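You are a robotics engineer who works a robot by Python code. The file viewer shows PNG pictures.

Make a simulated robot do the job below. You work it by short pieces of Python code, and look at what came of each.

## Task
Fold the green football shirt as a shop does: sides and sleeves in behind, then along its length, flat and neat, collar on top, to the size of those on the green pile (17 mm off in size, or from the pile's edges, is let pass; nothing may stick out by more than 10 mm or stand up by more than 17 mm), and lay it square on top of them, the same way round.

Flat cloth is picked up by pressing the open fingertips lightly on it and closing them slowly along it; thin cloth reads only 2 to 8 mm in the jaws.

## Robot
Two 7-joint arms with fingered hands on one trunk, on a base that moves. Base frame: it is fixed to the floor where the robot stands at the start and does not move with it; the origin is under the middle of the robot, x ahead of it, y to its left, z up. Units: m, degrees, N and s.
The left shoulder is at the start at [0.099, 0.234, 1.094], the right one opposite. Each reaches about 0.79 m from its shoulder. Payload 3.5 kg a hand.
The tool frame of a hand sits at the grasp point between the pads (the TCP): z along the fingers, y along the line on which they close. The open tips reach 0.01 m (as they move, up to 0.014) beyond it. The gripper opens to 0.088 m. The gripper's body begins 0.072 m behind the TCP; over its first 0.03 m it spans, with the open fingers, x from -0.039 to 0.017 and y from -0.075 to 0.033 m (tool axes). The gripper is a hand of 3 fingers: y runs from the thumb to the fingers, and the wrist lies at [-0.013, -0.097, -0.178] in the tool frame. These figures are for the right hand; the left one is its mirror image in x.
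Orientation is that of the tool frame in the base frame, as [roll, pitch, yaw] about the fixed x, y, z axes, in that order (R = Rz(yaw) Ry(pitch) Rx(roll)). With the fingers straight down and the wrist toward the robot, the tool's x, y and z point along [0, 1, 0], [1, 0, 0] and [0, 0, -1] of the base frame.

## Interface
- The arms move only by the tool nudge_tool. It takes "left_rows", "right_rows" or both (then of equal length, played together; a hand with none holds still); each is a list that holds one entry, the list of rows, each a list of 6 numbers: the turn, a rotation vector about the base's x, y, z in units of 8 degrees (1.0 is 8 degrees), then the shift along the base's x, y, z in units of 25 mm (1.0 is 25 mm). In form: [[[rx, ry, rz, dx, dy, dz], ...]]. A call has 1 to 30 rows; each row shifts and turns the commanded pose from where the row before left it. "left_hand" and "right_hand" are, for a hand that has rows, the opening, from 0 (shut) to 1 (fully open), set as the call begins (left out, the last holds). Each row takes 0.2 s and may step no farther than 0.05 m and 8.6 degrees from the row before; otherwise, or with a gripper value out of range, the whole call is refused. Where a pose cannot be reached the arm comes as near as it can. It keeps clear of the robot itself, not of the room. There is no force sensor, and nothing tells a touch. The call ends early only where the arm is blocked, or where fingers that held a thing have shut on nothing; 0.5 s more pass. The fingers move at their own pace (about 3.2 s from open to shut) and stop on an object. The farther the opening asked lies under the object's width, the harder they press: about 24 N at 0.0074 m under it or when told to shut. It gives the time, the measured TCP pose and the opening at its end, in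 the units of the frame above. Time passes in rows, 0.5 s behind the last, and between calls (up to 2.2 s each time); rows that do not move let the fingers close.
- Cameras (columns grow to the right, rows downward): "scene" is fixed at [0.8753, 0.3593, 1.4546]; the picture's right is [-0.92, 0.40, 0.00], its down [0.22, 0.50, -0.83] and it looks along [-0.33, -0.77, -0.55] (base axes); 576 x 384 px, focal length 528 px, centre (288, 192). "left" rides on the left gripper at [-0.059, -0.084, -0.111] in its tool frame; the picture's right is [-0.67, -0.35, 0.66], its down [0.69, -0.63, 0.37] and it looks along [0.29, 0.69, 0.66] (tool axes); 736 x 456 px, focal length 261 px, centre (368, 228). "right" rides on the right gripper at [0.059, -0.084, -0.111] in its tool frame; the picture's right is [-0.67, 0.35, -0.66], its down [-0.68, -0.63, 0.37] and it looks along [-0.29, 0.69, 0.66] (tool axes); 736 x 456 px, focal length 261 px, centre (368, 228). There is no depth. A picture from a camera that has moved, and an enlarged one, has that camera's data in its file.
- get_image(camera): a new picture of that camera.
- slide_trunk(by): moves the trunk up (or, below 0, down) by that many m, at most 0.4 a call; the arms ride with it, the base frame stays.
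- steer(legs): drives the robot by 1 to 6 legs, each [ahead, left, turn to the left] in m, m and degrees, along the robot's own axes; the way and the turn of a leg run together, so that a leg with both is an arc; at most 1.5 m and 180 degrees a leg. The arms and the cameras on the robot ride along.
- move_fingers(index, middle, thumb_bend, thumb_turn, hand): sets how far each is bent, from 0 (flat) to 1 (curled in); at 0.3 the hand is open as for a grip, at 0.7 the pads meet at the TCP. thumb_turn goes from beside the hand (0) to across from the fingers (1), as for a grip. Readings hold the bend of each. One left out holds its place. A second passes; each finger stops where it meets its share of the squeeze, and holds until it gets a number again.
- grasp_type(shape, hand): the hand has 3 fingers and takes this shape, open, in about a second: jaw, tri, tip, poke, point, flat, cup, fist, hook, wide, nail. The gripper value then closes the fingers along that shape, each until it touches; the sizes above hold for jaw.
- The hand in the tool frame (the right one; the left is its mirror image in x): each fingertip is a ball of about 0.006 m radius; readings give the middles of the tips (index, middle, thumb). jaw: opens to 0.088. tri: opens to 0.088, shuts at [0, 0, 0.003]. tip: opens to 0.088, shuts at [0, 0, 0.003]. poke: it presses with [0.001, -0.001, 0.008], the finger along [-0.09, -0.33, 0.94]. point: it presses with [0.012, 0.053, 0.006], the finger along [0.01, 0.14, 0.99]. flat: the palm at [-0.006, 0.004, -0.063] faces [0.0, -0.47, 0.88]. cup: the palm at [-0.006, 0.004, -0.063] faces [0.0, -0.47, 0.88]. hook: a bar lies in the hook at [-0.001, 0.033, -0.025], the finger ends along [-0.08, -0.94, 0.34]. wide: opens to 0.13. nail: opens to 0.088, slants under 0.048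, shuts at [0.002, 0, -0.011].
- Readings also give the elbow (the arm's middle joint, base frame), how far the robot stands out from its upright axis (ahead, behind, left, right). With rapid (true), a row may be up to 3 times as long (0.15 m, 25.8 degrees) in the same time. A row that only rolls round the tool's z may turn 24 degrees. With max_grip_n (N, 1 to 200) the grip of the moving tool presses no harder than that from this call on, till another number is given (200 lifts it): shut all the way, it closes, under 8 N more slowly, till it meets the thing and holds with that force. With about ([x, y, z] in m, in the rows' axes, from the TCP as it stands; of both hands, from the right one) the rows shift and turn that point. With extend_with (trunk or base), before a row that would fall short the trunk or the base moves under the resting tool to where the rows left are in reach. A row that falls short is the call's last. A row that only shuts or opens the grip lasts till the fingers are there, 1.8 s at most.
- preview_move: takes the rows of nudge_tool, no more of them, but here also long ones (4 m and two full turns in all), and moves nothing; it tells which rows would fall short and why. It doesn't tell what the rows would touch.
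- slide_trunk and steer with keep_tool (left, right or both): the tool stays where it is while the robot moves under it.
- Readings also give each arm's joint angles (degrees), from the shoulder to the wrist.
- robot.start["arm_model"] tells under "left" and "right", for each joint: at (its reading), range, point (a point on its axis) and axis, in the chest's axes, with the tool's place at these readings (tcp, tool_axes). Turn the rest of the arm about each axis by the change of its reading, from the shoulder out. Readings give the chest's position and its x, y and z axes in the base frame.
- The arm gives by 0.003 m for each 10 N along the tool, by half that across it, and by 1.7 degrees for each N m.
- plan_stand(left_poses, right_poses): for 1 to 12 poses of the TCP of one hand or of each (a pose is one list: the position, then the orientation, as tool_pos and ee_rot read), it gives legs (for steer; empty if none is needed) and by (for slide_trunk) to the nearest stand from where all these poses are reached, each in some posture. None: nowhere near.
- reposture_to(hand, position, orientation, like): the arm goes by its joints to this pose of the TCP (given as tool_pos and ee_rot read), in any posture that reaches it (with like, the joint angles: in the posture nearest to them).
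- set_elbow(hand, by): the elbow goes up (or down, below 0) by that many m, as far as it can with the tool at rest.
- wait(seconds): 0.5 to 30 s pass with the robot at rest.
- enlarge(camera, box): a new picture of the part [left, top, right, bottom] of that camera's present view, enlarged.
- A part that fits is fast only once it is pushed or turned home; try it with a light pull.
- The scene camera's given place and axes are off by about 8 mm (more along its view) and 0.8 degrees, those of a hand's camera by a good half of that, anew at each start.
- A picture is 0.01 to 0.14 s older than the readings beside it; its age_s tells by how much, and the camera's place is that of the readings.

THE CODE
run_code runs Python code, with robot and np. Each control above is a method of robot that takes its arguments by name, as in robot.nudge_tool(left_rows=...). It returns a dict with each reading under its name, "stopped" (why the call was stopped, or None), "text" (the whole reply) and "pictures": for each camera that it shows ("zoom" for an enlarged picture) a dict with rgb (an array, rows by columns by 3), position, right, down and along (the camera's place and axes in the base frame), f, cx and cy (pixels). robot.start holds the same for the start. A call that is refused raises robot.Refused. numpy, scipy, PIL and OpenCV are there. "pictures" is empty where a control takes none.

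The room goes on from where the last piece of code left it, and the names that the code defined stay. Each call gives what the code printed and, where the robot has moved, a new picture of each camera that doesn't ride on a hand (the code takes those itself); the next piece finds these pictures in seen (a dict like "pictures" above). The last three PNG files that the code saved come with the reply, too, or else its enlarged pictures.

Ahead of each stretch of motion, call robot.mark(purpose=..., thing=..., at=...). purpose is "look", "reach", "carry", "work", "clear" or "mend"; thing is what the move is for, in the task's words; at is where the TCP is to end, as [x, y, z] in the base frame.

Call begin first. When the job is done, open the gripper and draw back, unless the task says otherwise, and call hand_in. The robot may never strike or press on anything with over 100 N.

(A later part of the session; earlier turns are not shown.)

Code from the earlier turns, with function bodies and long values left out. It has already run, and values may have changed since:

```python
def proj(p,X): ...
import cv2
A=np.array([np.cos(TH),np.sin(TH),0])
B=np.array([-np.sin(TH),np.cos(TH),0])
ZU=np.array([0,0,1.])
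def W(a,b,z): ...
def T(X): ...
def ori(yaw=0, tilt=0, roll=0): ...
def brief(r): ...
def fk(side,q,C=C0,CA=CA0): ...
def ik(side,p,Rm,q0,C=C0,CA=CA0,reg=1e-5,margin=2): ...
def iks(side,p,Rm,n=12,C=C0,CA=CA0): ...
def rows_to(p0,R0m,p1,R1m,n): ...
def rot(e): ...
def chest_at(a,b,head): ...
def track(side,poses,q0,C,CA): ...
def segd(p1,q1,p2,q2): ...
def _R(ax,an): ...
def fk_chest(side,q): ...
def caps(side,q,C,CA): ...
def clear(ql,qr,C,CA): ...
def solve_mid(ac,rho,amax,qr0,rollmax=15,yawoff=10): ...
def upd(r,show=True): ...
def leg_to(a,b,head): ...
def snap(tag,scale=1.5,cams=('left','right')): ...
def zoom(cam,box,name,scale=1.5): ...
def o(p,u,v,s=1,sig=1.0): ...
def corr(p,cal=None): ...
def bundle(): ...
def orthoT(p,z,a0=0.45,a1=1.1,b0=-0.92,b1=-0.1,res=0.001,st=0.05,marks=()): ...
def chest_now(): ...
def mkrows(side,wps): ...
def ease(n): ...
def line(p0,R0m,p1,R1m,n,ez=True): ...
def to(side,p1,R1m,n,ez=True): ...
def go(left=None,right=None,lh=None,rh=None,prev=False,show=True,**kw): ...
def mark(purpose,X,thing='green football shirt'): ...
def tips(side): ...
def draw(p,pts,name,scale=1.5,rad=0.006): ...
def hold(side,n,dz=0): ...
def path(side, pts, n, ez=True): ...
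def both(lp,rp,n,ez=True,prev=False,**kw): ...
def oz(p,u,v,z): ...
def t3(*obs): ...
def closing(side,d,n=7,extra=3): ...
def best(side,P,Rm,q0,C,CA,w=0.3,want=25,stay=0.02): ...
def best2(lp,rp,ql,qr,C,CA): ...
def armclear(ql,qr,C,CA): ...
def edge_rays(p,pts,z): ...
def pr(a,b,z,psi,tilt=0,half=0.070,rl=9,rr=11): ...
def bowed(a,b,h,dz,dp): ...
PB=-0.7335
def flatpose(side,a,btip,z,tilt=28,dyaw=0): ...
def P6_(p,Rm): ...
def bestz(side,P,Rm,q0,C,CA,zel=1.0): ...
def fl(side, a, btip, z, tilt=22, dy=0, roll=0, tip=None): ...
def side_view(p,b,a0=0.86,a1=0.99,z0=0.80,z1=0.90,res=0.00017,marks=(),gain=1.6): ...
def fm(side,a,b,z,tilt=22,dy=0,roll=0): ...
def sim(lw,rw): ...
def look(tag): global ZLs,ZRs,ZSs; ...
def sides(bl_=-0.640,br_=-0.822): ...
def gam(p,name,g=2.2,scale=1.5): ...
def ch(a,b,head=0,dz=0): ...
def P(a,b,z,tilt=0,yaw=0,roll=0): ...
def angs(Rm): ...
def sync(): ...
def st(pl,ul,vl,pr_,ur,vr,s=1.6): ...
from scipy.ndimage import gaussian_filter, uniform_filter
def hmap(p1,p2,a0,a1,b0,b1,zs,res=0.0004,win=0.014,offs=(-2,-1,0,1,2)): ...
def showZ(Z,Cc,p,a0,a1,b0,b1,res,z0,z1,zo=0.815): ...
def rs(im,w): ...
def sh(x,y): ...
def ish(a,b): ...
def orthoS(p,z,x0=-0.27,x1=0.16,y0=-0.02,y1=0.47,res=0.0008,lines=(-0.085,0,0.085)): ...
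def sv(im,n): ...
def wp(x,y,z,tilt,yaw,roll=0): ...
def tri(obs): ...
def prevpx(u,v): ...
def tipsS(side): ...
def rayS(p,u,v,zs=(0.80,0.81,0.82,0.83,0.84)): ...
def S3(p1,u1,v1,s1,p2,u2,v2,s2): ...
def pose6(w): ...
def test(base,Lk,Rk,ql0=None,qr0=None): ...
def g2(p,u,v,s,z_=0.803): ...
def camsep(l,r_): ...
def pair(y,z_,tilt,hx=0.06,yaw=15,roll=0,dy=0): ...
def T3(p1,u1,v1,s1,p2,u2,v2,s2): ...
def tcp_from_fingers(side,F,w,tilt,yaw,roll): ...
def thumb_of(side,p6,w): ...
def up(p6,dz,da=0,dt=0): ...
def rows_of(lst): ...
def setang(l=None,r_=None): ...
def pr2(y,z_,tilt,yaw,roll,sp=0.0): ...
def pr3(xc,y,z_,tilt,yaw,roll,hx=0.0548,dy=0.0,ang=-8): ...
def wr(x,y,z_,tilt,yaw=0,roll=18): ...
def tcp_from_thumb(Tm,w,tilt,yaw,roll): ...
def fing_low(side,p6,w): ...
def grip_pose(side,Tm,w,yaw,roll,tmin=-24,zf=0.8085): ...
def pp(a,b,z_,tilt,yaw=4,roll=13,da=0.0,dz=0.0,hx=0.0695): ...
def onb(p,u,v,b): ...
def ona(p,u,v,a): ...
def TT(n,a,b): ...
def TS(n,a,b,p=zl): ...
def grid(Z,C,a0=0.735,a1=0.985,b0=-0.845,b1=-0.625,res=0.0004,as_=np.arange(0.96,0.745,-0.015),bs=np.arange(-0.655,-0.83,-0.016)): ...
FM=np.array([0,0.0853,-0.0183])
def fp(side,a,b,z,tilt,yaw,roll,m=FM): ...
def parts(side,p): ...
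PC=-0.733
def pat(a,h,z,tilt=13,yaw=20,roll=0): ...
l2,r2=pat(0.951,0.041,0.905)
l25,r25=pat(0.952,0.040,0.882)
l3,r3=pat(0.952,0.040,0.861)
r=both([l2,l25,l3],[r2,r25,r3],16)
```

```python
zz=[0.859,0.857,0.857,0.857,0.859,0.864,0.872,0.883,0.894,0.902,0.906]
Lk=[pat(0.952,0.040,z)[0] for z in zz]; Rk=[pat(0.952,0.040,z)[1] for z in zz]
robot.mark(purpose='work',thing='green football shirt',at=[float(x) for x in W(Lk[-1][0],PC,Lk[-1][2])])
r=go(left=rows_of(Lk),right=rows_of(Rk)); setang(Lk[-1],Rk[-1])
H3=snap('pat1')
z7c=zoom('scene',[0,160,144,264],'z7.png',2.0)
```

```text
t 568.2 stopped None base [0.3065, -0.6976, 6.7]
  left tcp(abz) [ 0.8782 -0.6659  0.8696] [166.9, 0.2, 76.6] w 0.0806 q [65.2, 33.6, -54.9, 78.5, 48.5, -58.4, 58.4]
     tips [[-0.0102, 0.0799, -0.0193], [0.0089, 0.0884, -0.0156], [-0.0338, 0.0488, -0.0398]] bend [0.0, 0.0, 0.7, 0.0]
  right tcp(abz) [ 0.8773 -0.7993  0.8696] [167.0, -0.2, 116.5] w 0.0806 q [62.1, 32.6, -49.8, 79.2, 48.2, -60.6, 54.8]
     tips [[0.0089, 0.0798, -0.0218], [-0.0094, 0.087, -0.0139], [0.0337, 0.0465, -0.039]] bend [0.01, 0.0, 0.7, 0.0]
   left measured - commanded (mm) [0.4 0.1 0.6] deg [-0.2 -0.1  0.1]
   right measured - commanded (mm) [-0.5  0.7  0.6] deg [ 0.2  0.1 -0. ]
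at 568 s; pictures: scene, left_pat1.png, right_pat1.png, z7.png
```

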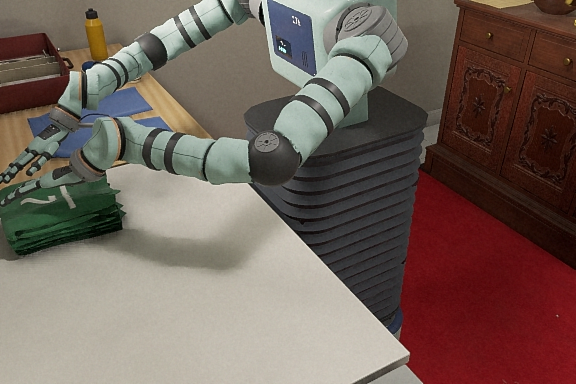

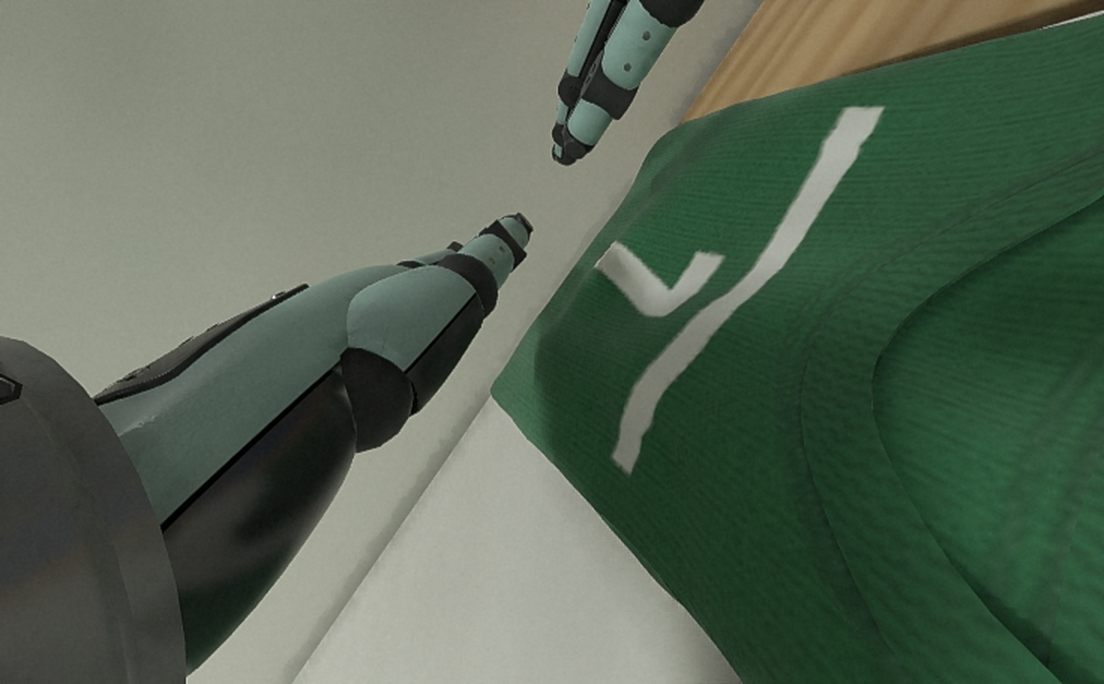

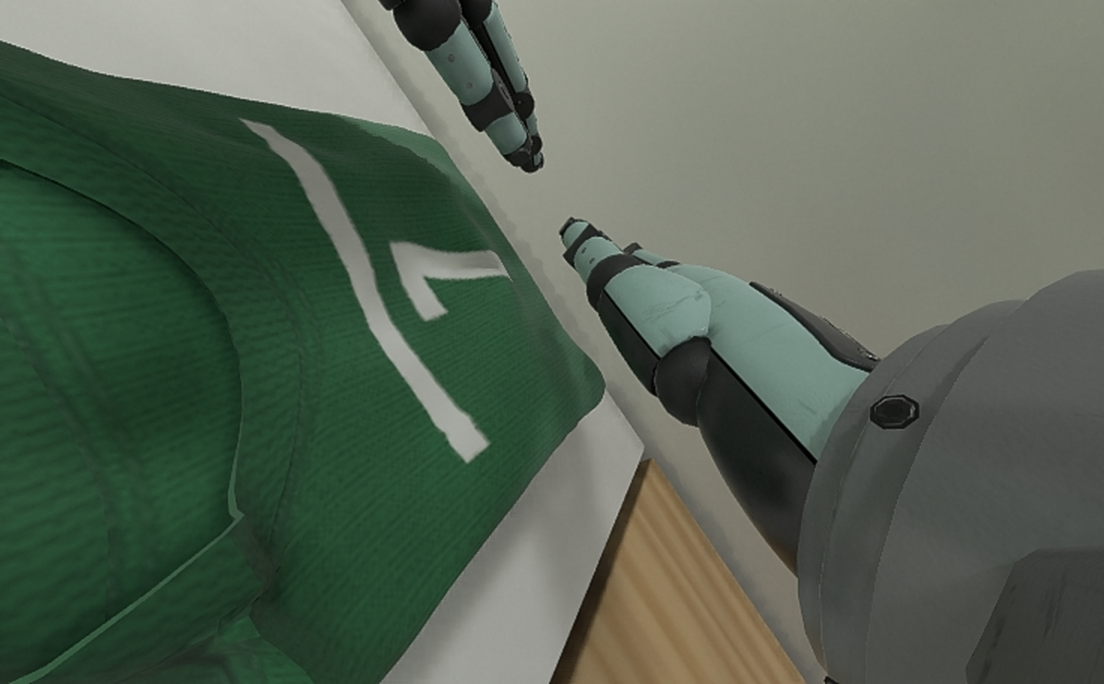

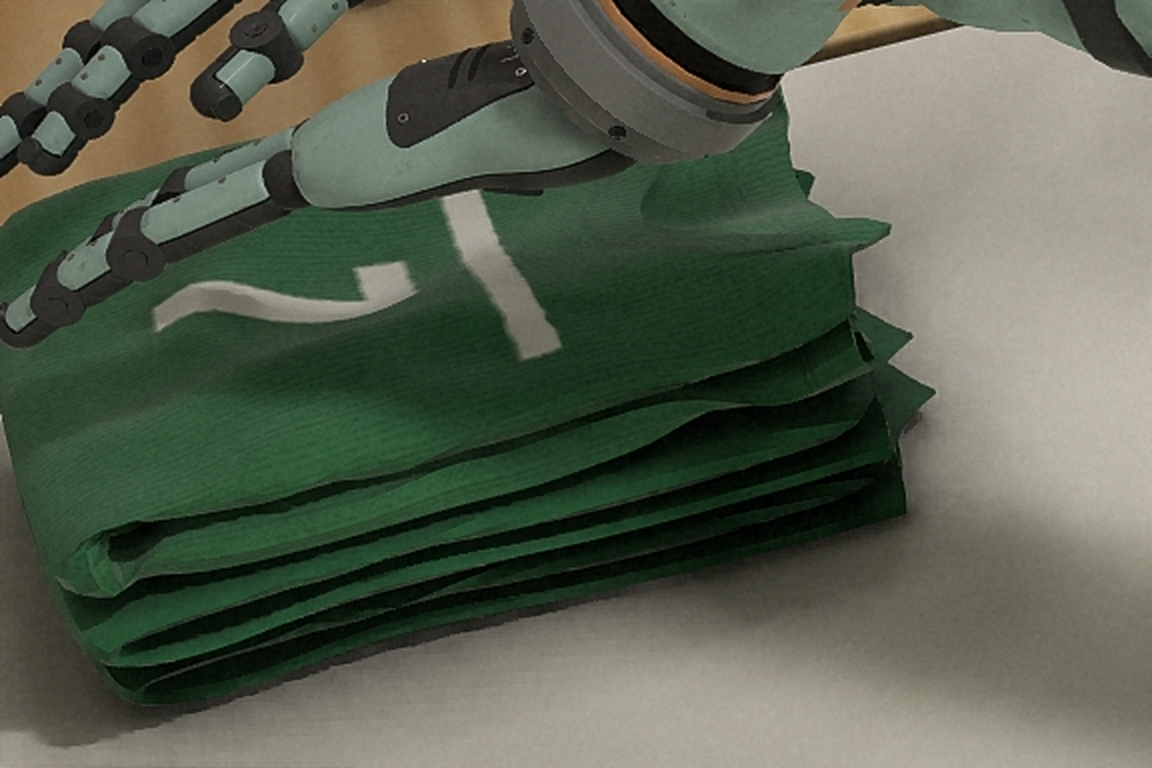

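```python
L_,R_=H3['left'],H3['right']
def TT(n,a,b,p=None,q=None,s=1.5,s2=None):
    x=T3(p or L_,a[0],a[1],s,q or R_,b[0],b[1],s2 or s); print(n,x[0],x[2])
TT('digit far L',(595,265),(497,253))
TT('digit far R',(616,242),(511,278))
TT('digit corner',(655,316),(390,243))
TT('digit hook',(724,256),(447,312))
TT('digit hook2',(699,252),(426,320))
TT('bar left near',(630,474),(241,121))
TT('bar right near',(884,107),(469,462))
TT('bar right far',(846,107),(490,445))
TT('far left corner',(491,394),(432,138))
TT('far right corner',(662,140),(604,385))
for nm,u,v in [('U bottom left',100,597),('U far left',58,578),('U top left',125,522)]:
    print(nm,onb(z7c,u/2,v/2,-0.646))

def hmap2(p1,p2,a0,a1,b0,b1,zs,res=0.0004,win=0.012,offs=(-2,-1,0,1,2)):
    def g(p,z):
        im=orthoT(p,z,a0,a1,b0,b1,res,0).astype(np.float32); m=(im.sum(2)>0)
        y=np.log(im@np.array([0.2,0.6,0.2],np.float32)+5)
        y=gaussian_filter(y,(2.0,0.8))-gaussian_filter(y,(2.0,4)); y=y/np.sqrt(gaussian_filter(y*y,4)+1e-6); return y*m
    k=win/res/3; out=[]
    for z in zs:
        x,y=g(p1,z),g(p2,z); vx=gaussian_filter(x*x,k); best_=None
        for o in offs:
            yy=np.roll(y,o,0); c=gaussian_filter(x*yy,k)/np.sqrt(vx*gaussian_filter(yy*yy,k)+1e-3)
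            best_=c if best_ is None else np.maximum(best_,c)
        out.append(best_)
    out=np.array(out); return np.array(zs)[out.argmax(0)],out.max(0),out
zl=zoom('left',[320,20,736,456],'zl.png',1.5)
zr=zoom('right',[0,20,416,456],'zr.png',1.5)
zs=np.arange(0.842,0.886,0.0006)
out=hmap2(zl,zr,0.735,0.985,-0.845,-0.625,zs,offs=(-2,0,2))
sv(showZ(out[0],out[1],zl,0.735,0.985,-0.845,-0.625,0.0004,0.845,0.885,zo=0.864),'hm.png')
grid(out[0],out[1])
```

```text
digit far L [0.9262, -0.7282, 0.87] [[0.1, 0.0], [0.1, -0.0]]
digit far R [0.9251, -0.7425, 0.8687] [[-0.4, -0.2], [-0.3, 0.2]]
digit corner [0.8719, -0.7144, 0.8654] [[3.2, 1.9], [2.9, -1.8]]
digit hook [0.8738, -0.7473, 0.8605] [[-5.9, -4.0], [-5.8, 3.0]]
digit hook2 [0.8754, -0.7451, 0.859] [[7.8, 3.6], [6.4, -4.7]]
bar left near [0.8422, -0.6677, 0.8669] [[1.4, 1.1], [1.6, -0.5]]
bar right near [0.8437, -0.798, 0.8635] [[1.2, 0.4], [0.9, -0.6]]
bar right far [0.853, -0.798, 0.8664] [[1.6, 0.6], [1.3, -0.9]]
far left corner [0.9503, -0.6472, 0.8646] [[0.3, 0.2], [0.3, -0.2]]
far right corner [0.9648, -0.8185, 0.859] [[0.6, 0.4], [0.6, -0.4]]
U bottom left [ 0.9588 -0.646   0.8463]
U far left [ 0.9661 -0.646   0.855 ]
U top left [ 0.9483 -0.646   0.8655]
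       0.655 0.671 0.687 0.703 0.719 0.735 0.751 0.767 0.783 0.799 0.815
0.960      .     .   844     .     .     .     .   843     .     .   867
0.945      .   844   843     .     .     .     .   851     .     .   865
0.930      .     .   842     .     .   858     .     .     .     .   847
0.915      .   872   855     .     .   870   870     .     .   860   854
0.900      .     .   843     .   862   863     .     .     .   865   865
0.885    864     .   856     .   863   859     .     .   876   872   865
0.870    863     .     .     .   865     .   850     .     .     .   865
0.855    862     .     .     .   842     .   858   842   843     .     .
0.840    861     .     .     .     .     .   859   859   844     .     .
0.825    860     .     .     .   844   847     .   858   850   848   842
0.810    861     .   873     .     .     .   859   865   858   850     .
0.795      .     .   845     .     .   855   846     .     .     .     .
0.780      .     .     .     .     .     .     .     .     .     .     .
0.765      .     .     .     .     .     .     .     .     .     .     .
0.750      .     .     .     .     .     .     .     .     .     .     .
at 568 s; pictures: zl.png, zr.png, hm.png
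```

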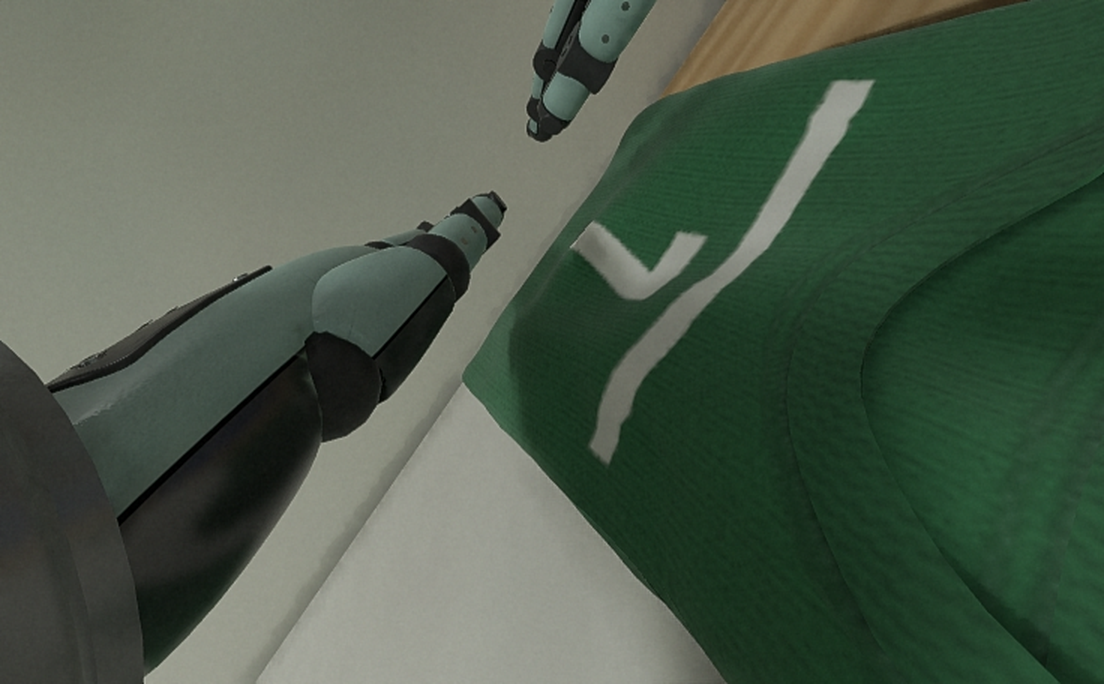

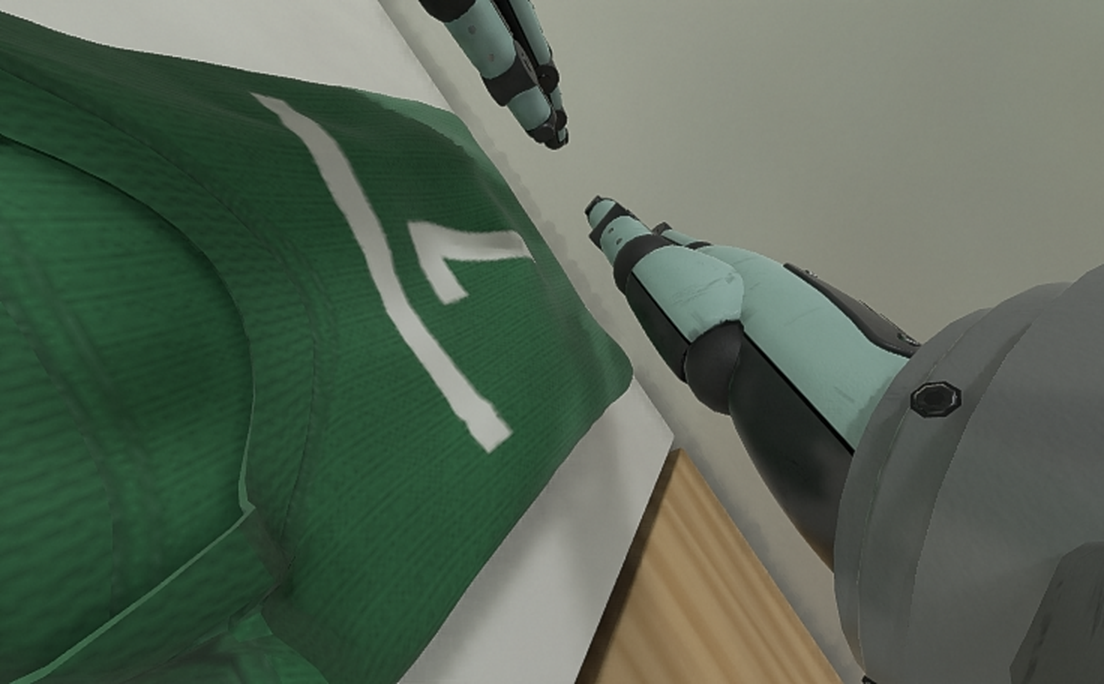

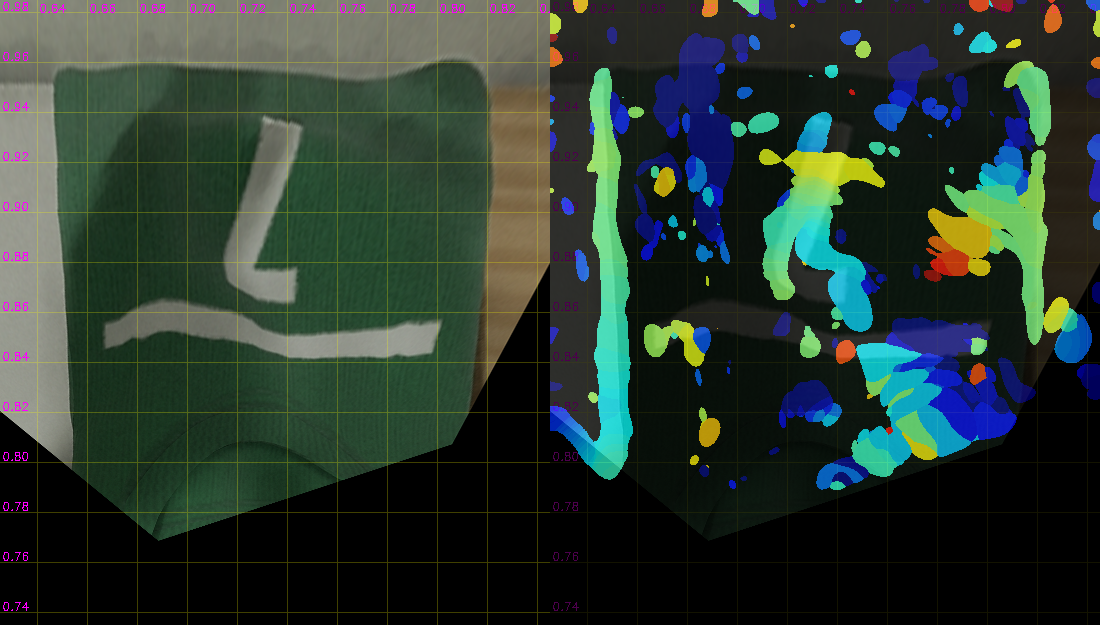

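```python
pa=dict(a=0.932,h=0.026,tilt=17,yaw=34); pb=dict(a=0.822,h=0.046,tilt=25,yaw=17)
def PA(z,P): return pat(P['a'],P['h'],z,P['tilt'],P['yaw'])
for P_ in (pa,pb):
    l,r_=PA(0.860,P_); parts('left',l); parts('right',r_); print(camsep(l,r_))
K=[PA(0.895,pa),PA(0.878,pa),PA(0.860,pa)]
r=both([k[0] for k in K],[k[1] for k in K],9,prev=True)
K2=K+[PA(0.89,pa),PA(0.895,pb),PA(0.860,pb)]
r=both([k[0] for k in K2],[k[1] for k in K2],24,prev=True)
```

```text
left index [ 0.9224 -0.7129  0.8616]
   left middle [ 0.9411 -0.7017  0.8584]
   left thumb [ 0.879  -0.712   0.8699]
   left palm [ 0.8601 -0.6512  0.879 ]
   left cam [ 0.7423 -0.6502  0.8992]
   left wrist [ 0.756  -0.5726  0.9594]
   right index [ 0.9224 -0.7531  0.8616]
   right middle [ 0.9411 -0.7643  0.8584]
   right thumb [ 0.879  -0.754   0.8699]
   right palm [ 0.8601 -0.8148  0.879 ]
   right cam [ 0.7423 -0.8158  0.8992]
   right wrist [ 0.756  -0.8934  0.9594]
(0.166, array([ 0.742, -0.65 ,  0.899]), array([ 0.756, -0.573,  0.959]), 0.321)
   left index [ 0.8143 -0.6954  0.8609]
   left middle [ 0.8293 -0.6793  0.859 ]
   left thumb [ 0.7718 -0.707   0.8641]
   left palm [ 0.7352 -0.6542  0.8662]
   left cam [ 0.6206 -0.6871  0.8725]
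   left wrist [ 0.6033 -0.6065  0.9277]
   right index [ 0.8143 -0.7706  0.8609]
   right middle [ 0.8293 -0.7867  0.859 ]
   right thumb [ 0.7718 -0.759   0.8641]
   right palm [ 0.7352 -0.8118  0.8662]
   right cam [ 0.6206 -0.7789  0.8725]
   right wrist [ 0.6033 -0.8595  0.9277]
(0.092, array([ 0.621, -0.687,  0.872]), array([ 0.603, -0.607,  0.928]), 0.253)
every row is in reach
left fingertips at the last pose, as now bent (base frame): [[0.996, -0.603, 0.86], [1.014, -0.59, 0.859], [0.953, -0.607, 0.87]]
right fingertips at the last pose, as now bent (base frame): [[1.001, -0.645, 0.862], [1.02, -0.654, 0.857], [0.957, -0.65, 0.869]]
every row is in reach
left fingertips at the last pose, as now bent (base frame): [[0.887, -0.598, 0.859], [0.9, -0.581, 0.859], [0.846, -0.615, 0.864]]
right fingertips at the last pose, as now bent (base frame): [[0.895, -0.675, 0.861], [0.911, -0.688, 0.857], [0.851, -0.667, 0.863]]
at 568 s; pictures: scene
```

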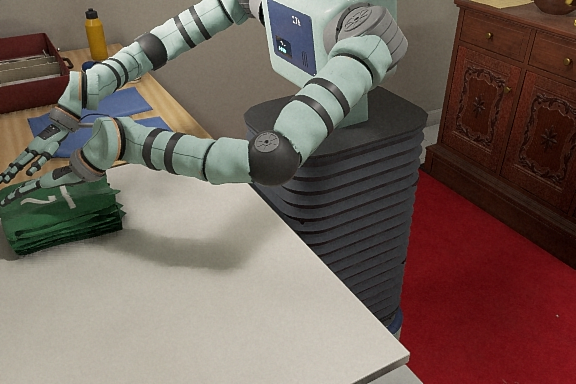

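```python
def mixP(P1,P2,t): return {k:P1[k]+(P2[k]-P1[k])*t for k in P1}
p0=dict(a=0.952,h=0.040,tilt=13,yaw=20)
S=[(0.905,mixP(p0,pa,0.12)),(0.902,mixP(p0,pa,0.4)),(0.897,mixP(p0,pa,0.72)),(0.890,mixP(p0,pa,0.93)),(0.881,pa),(0.872,pa),(0.865,pa),(0.860,pa),(0.858,pa),(0.858,pa),(0.858,pa),(0.861,pa),(0.868,pa),(0.878,pa),
   (0.889,mixP(pa,pb,0.06)),(0.898,mixP(pa,pb,0.2)),(0.904,mixP(pa,pb,0.4)),(0.906,mixP(pa,pb,0.62)),(0.905,mixP(pa,pb,0.82)),(0.902,mixP(pa,pb,0.95)),(0.899,pb)]
Lk=[PA(z,P_)[0] for z,P_ in S]; Rk=[PA(z,P_)[1] for z,P_ in S]
r=go(left=rows_of(Lk),right=rows_of(Rk),prev=True)
assert 'every row' in r['text']
robot.mark(purpose='work',thing='green football shirt',at=[float(x) for x in W(Lk[-1][0],PC,Lk[-1][2])])
r=go(left=rows_of(Lk),right=rows_of(Rk)); setang(Lk[-1],Rk[-1])
print(T(np.array(r['left_elbow'])),T(np.array(r['right_elbow'])))
H4=snap('pat2')
z7d=zoom('scene',[0,160,144,264],'z7.png',2.0)
```

```text
every row is in reach
left fingertips at the last pose, as now bent (base frame): [[0.887, -0.598, 0.898], [0.9, -0.581, 0.898], [0.846, -0.615, 0.903]]
right fingertips at the last pose, as now bent (base frame): [[0.895, -0.675, 0.9], [0.912, -0.689, 0.896], [0.851, -0.667, 0.902]]
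t 572.9 stopped None base [0.3065, -0.6976, 6.7]
  left tcp(abz) [ 0.7553 -0.667   0.8467] [154.8, 0.1, 79.3] w 0.0 q [38.0, 33.8, -47.1, 111.1, 17.0, -69.8, 74.1]
     tips [[-0.0097, 0.0816, -0.021], [0.0091, 0.0892, -0.0141], [-0.0338, 0.0488, -0.0398]] bend [0.0, 0.0, 0.7, 0.0]
  right tcp(abz) [ 0.7553 -0.7992  0.8472] [155.0, 0.3, 113.6] w 0.0806 q [35.1, 32.4, -43.3, 111.7, 17.6, -69.7, 69.4]
     tips [[0.009, 0.0798, -0.0203], [-0.0089, 0.0874, -0.0141], [0.0337, 0.0465, -0.039]] bend [0.01, 0.0, 0.7, 0.0]
   left measured - commanded (mm) [-0.1 -0.3  0.3] deg [-0.1 -0.2 -0.2]
   right measured - commanded (mm) [-0.2  0.1  0.8] deg [-0.3 -0.1  0.1]
[ 0.455  -0.3618  0.927 ] [ 0.4441 -1.0933  0.917 ]
at 573 s; pictures: scene, left_pat2.png, right_pat2.png, z7.png
```

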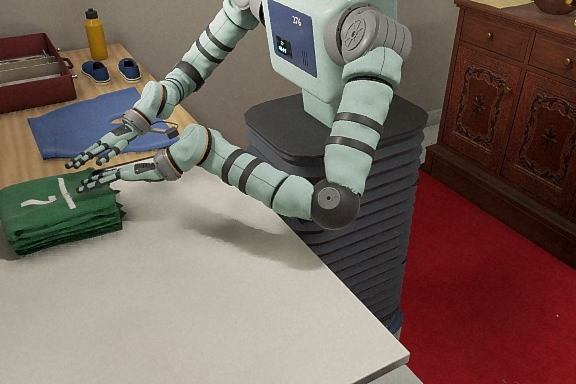

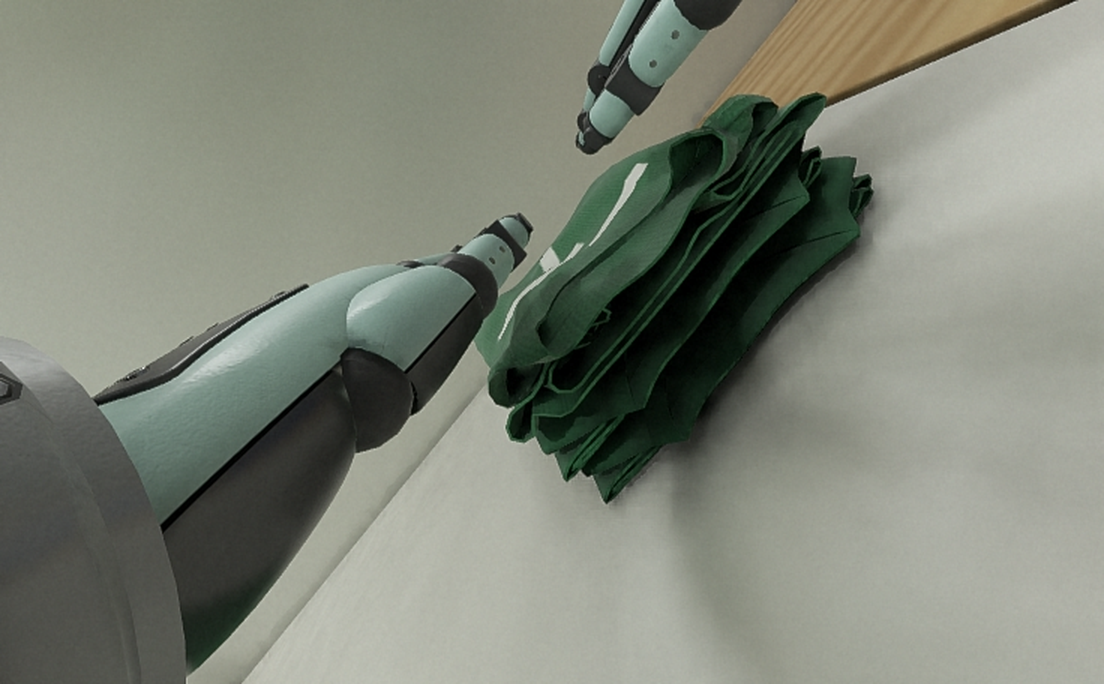

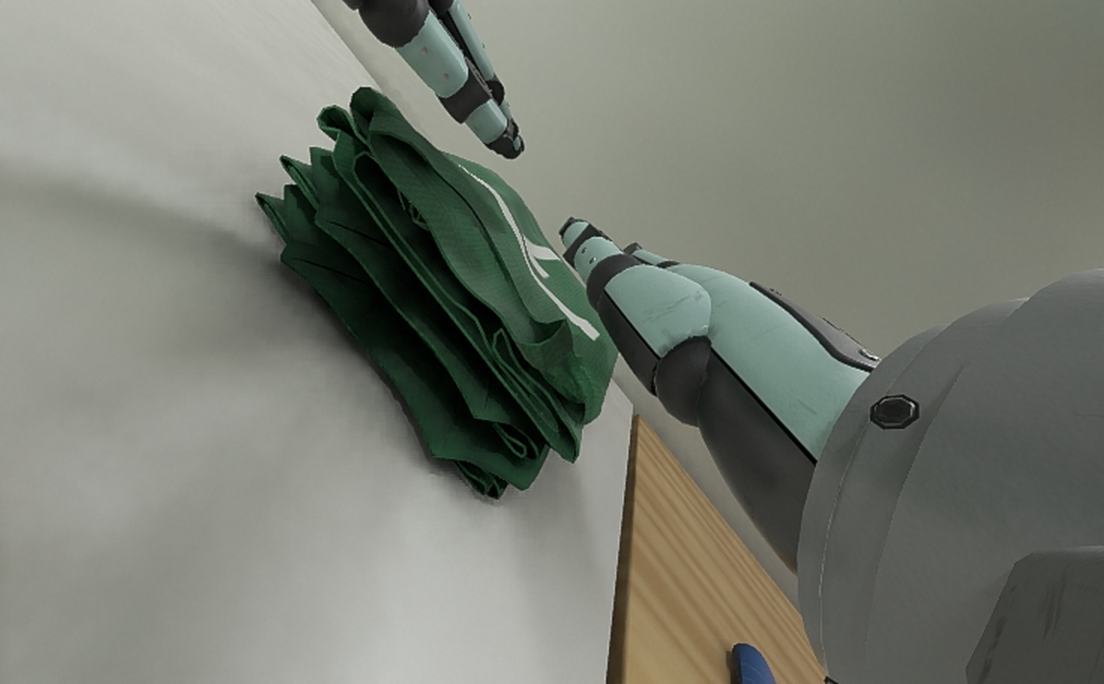

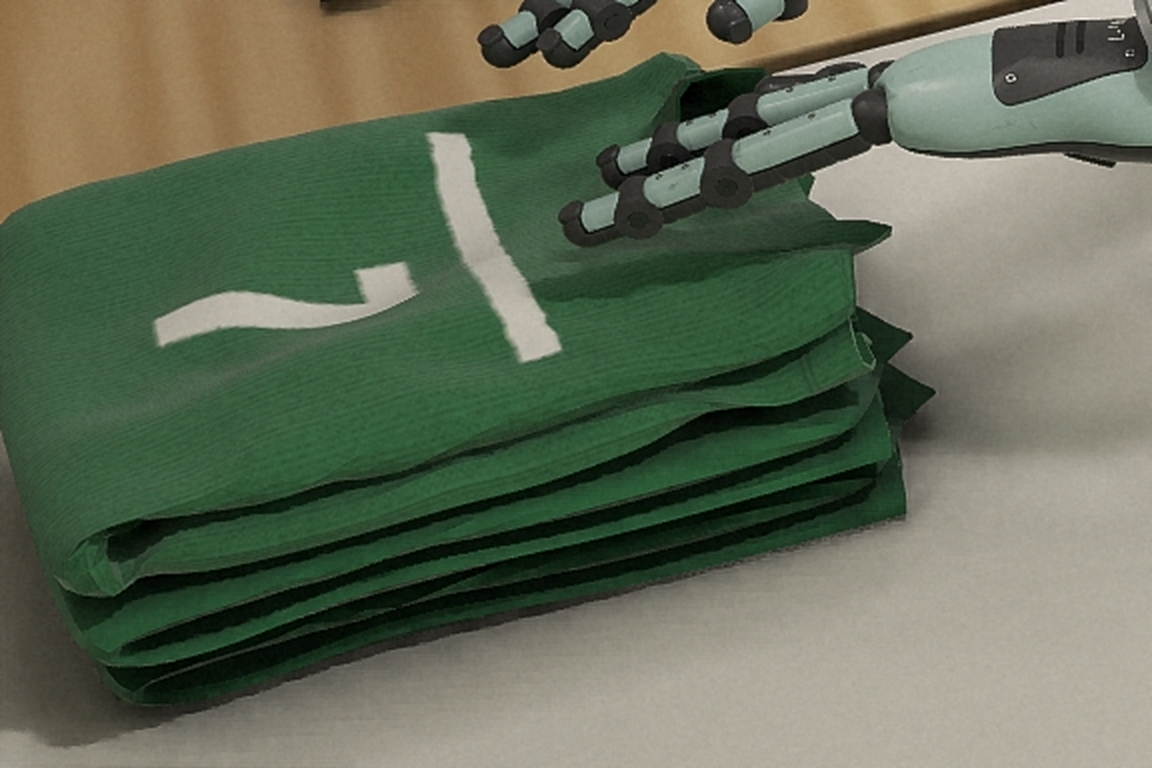

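```python
zl=zoom('left',[300,50,600,345],'zl0.png',1.8)
zr=zoom('right',[160,45,430,340],'zr0.png',1.8)
def orthoA(p,a,b0=-0.85,b1=-0.62,z0=0.795,z1=0.895,res=0.0002):
    pc=corr(p); zs_=z1-res*(np.arange(int(round((z1-z0)/res)))+.5); bs=b1-res*(np.arange(int(round((b1-b0)/res)))+.5)
    Zz,Bb=np.meshgrid(zs_,bs,indexing='ij'); Wd=a*A+Bb[...,None]*B+Zz[...,None]*ZU
    uv=proj(pc,Wd).astype(np.float32)
    im=cv2.remap(pc['rgb'].astype(np.uint8),uv[...,0]-0.5,uv[...,1]-0.5,cv2.INTER_CUBIC)
    im=np.clip(255*(im/255.)**0.7,0,255).astype(np.uint8); ov=im.copy()
    for z in np.arange(0.80,z1,0.01):
        rr=int(round((z1-z)/res)); cv2.line(ov,(0,rr),(im.shape[1],rr),(255,255,0),1); cv2.putText(im,f'{z:.2f}',(2,rr-2),0,0.4,(255,0,255),1)
    for b in np.arange(-0.84,b1,0.02):
        c=int(round((b1-b)/res)); cv2.line(ov,(c,0),(c,im.shape[0]),(255,255,0),1); cv2.putText(im,f'{-b:.2f}',(c+2,12),0,0.4,(255,0,255),1)
    return cv2.addWeighted(im,0.75,ov,0.25,0)
print(T(corr(zl)['position']),T(corr(zr)['position']))
sv(np.vstack([orthoA(zl,0.77),orthoA(zr,0.77)]),'p77.png')
sv(np.vstack([orthoA(zl,0.848),orthoA(zr,0.848)]),'p85.png')
sv(np.vstack([orthoA(zl,0.94),orthoA(zr,0.94)]),'p94.png')
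```

```text
[ 0.6286 -0.6859  0.9088] [ 0.6174 -0.7809  0.9147]
at 573 s; pictures: p77.png, p85.png, p94.png
```

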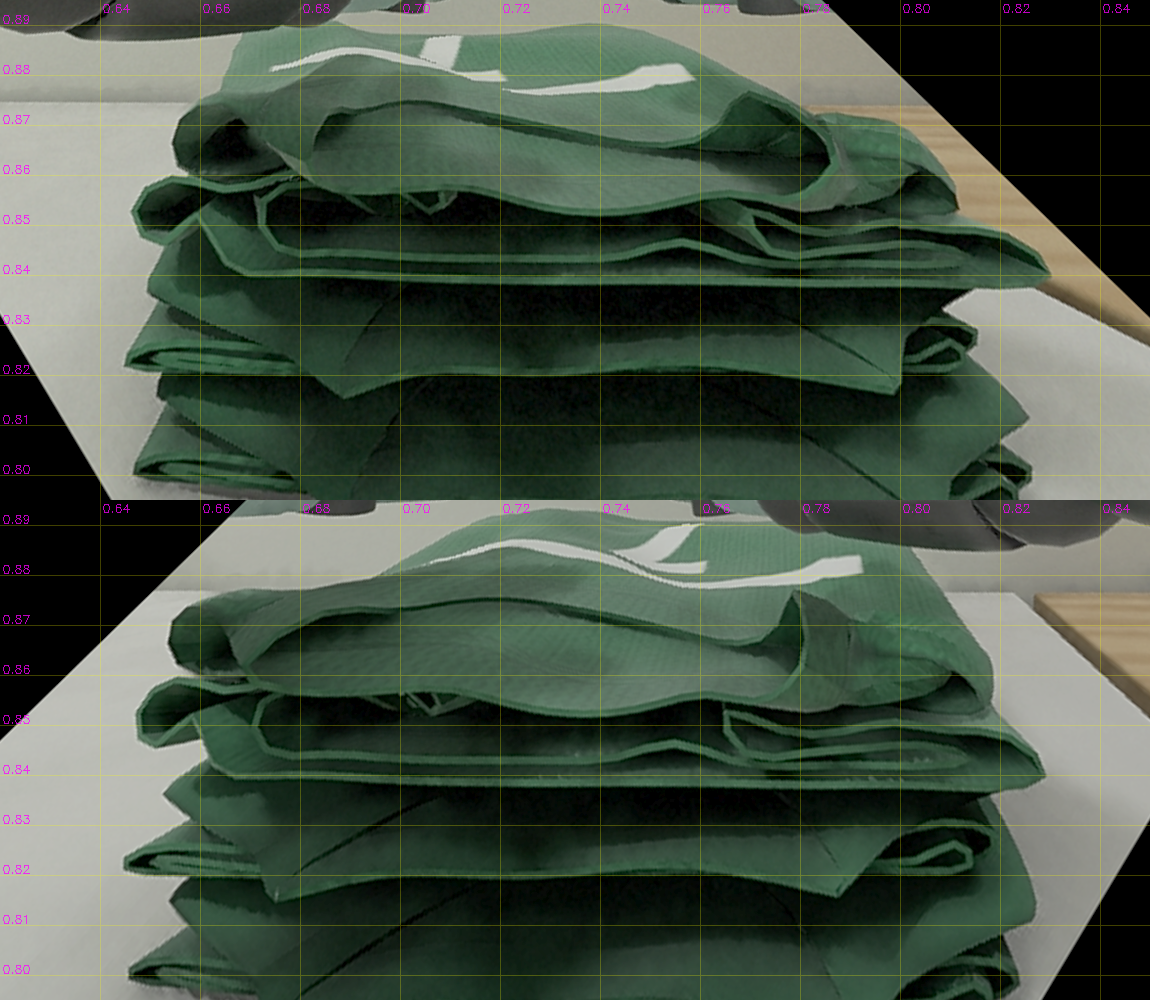

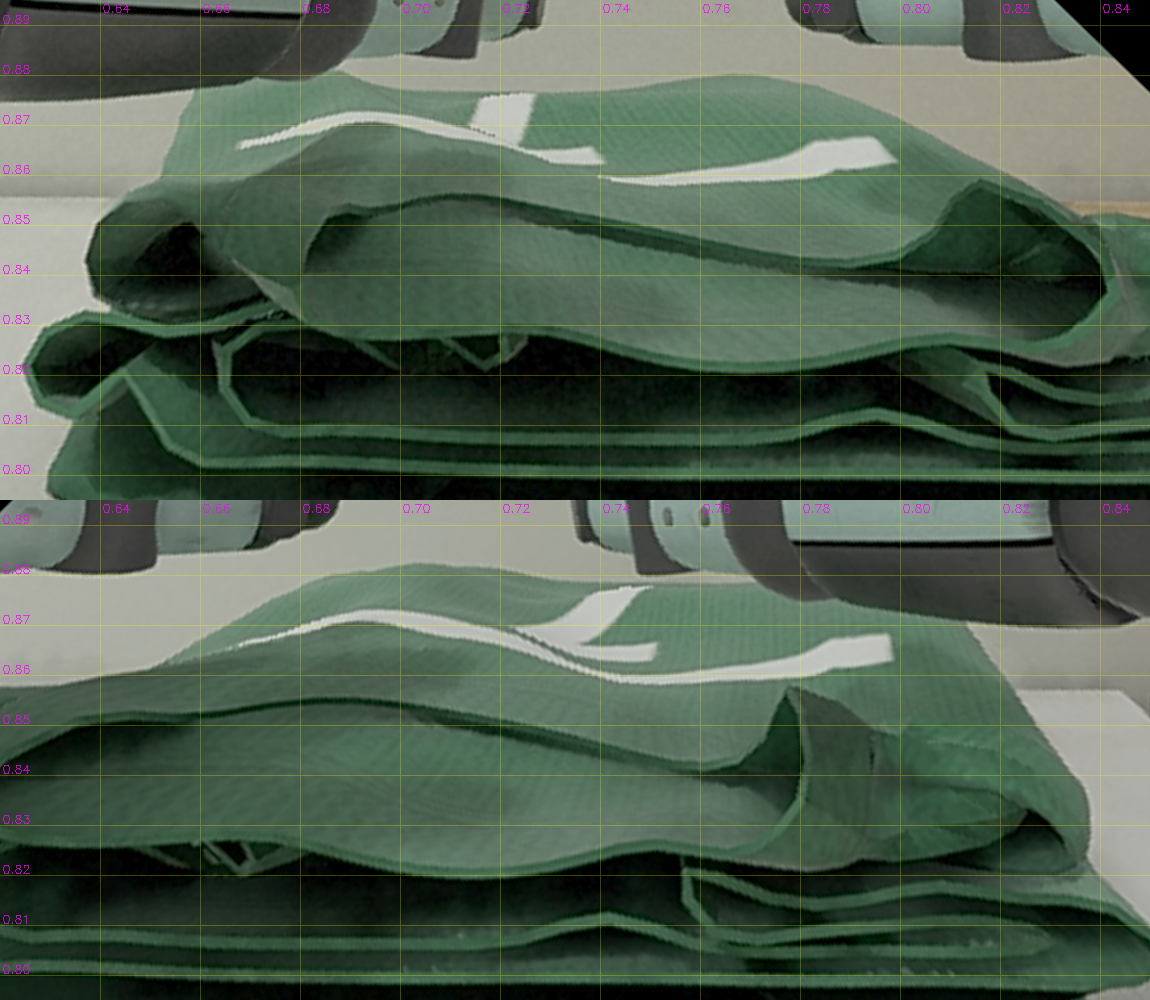

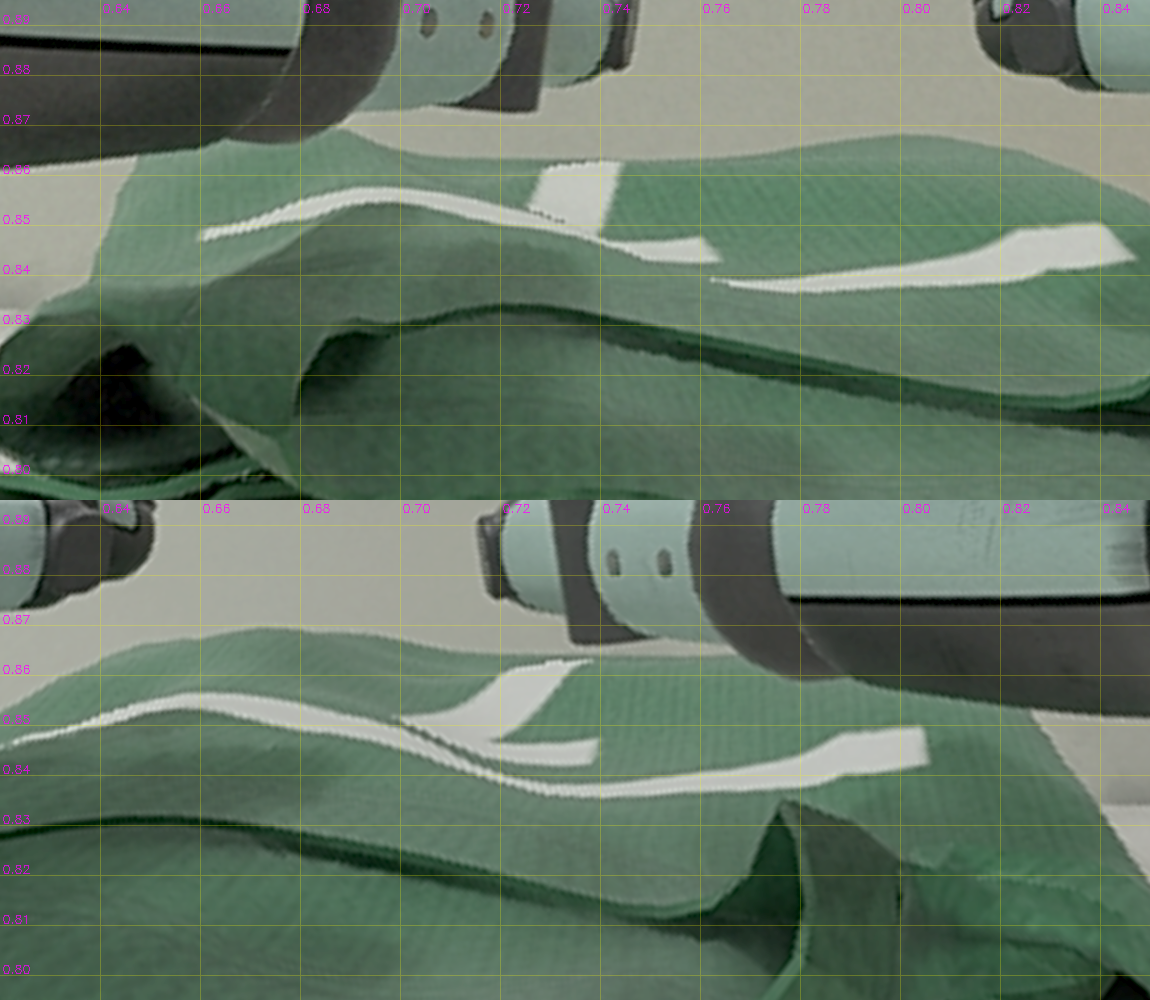

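```python
pc_=dict(a=0.912,h=0.047,tilt=20,yaw=17); pd_=dict(a=0.808,h=0.048,tilt=20,yaw=17)
S=[(0.899,mixP(pb,pc_,0.08)),(0.899,mixP(pb,pc_,0.28)),(0.898,mixP(pb,pc_,0.55)),(0.896,mixP(pb,pc_,0.8)),(0.891,mixP(pb,pc_,0.96)),(0.882,pc_),(0.872,pc_),(0.864,pc_),(0.859,pc_),(0.857,pc_),(0.857,pc_),(0.858,pc_),(0.864,pc_),(0.875,pc_),
   (0.887,mixP(pc_,pd_,0.06)),(0.896,mixP(pc_,pd_,0.25)),(0.900,mixP(pc_,pd_,0.52)),(0.899,mixP(pc_,pd_,0.79)),(0.894,mixP(pc_,pd_,0.96)),(0.886,pd_),(0.877,pd_),(0.869,pd_),(0.863,pd_),(0.859,pd_),(0.857,pd_)]
Lk=[PA(z,P_)[0] for z,P_ in S]; Rk=[PA(z,P_)[1] for z,P_ in S]
r=go(left=rows_of(Lk),right=rows_of(Rk),prev=True)
assert 'every row' in r['text']
robot.mark(purpose='work',thing='green football shirt',at=[float(x) for x in W(Lk[-1][0],PC,Lk[-1][2])])
r=go(left=rows_of(Lk),right=rows_of(Rk)); setang(Lk[-1],Rk[-1])
print(T(np.array(r['left_elbow'])),T(np.array(r['right_elbow'])))
H5=snap('pat3')
z7e=zoom('scene',[0,160,144,264],'z7.png',2.0)
```

```text
every row is in reach
left fingertips at the last pose, as now bent (base frame): [[0.874, -0.598, 0.858], [0.886, -0.58, 0.854], [0.832, -0.614, 0.865]]
right fingertips at the last pose, as now bent (base frame): [[0.882, -0.678, 0.857], [0.897, -0.691, 0.854], [0.838, -0.67, 0.864]]
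t 578.5 stopped None base [0.3065, -0.6976, 6.7]
  left tcp(abz) [ 0.7372 -0.6624  0.8116] [159.7, -0.2, 79.3] w 0.0 q [37.0, 34.7, -50.2, 110.0, 18.6, -70.5, 75.6]
     tips [[-0.0097, 0.0816, -0.021], [0.009, 0.0899, -0.0167], [-0.0339, 0.0464, -0.0397]] bend [0.0, 0.0, 0.32, 0.0]
  right tcp(abz) [ 0.7363 -0.8026  0.8116] [160.0, 0.2, 113.7] w 0.0806 q [33.6, 33.0, -45.9, 110.6, 19.2, -70.3, 70.3]
     tips [[0.01, 0.0815, -0.0206], [-0.0092, 0.0906, -0.0169], [0.0337, 0.0465, -0.039]] bend [0.0, 0.0, 0.7, 0.0]
   left measured - commanded (mm) [-0.2  1.   1. ] deg [ 0.1 -0.3 -0.2]
   right measured - commanded (mm) [-1.1 -0.   1. ] deg [-0.2 -0.1  0.2]
[ 0.4493 -0.3582  0.925 ] [ 0.4356 -1.0974  0.914 ]
at 579 s; pictures: scene, left_pat3.png, right_pat3.png, z7.png
```

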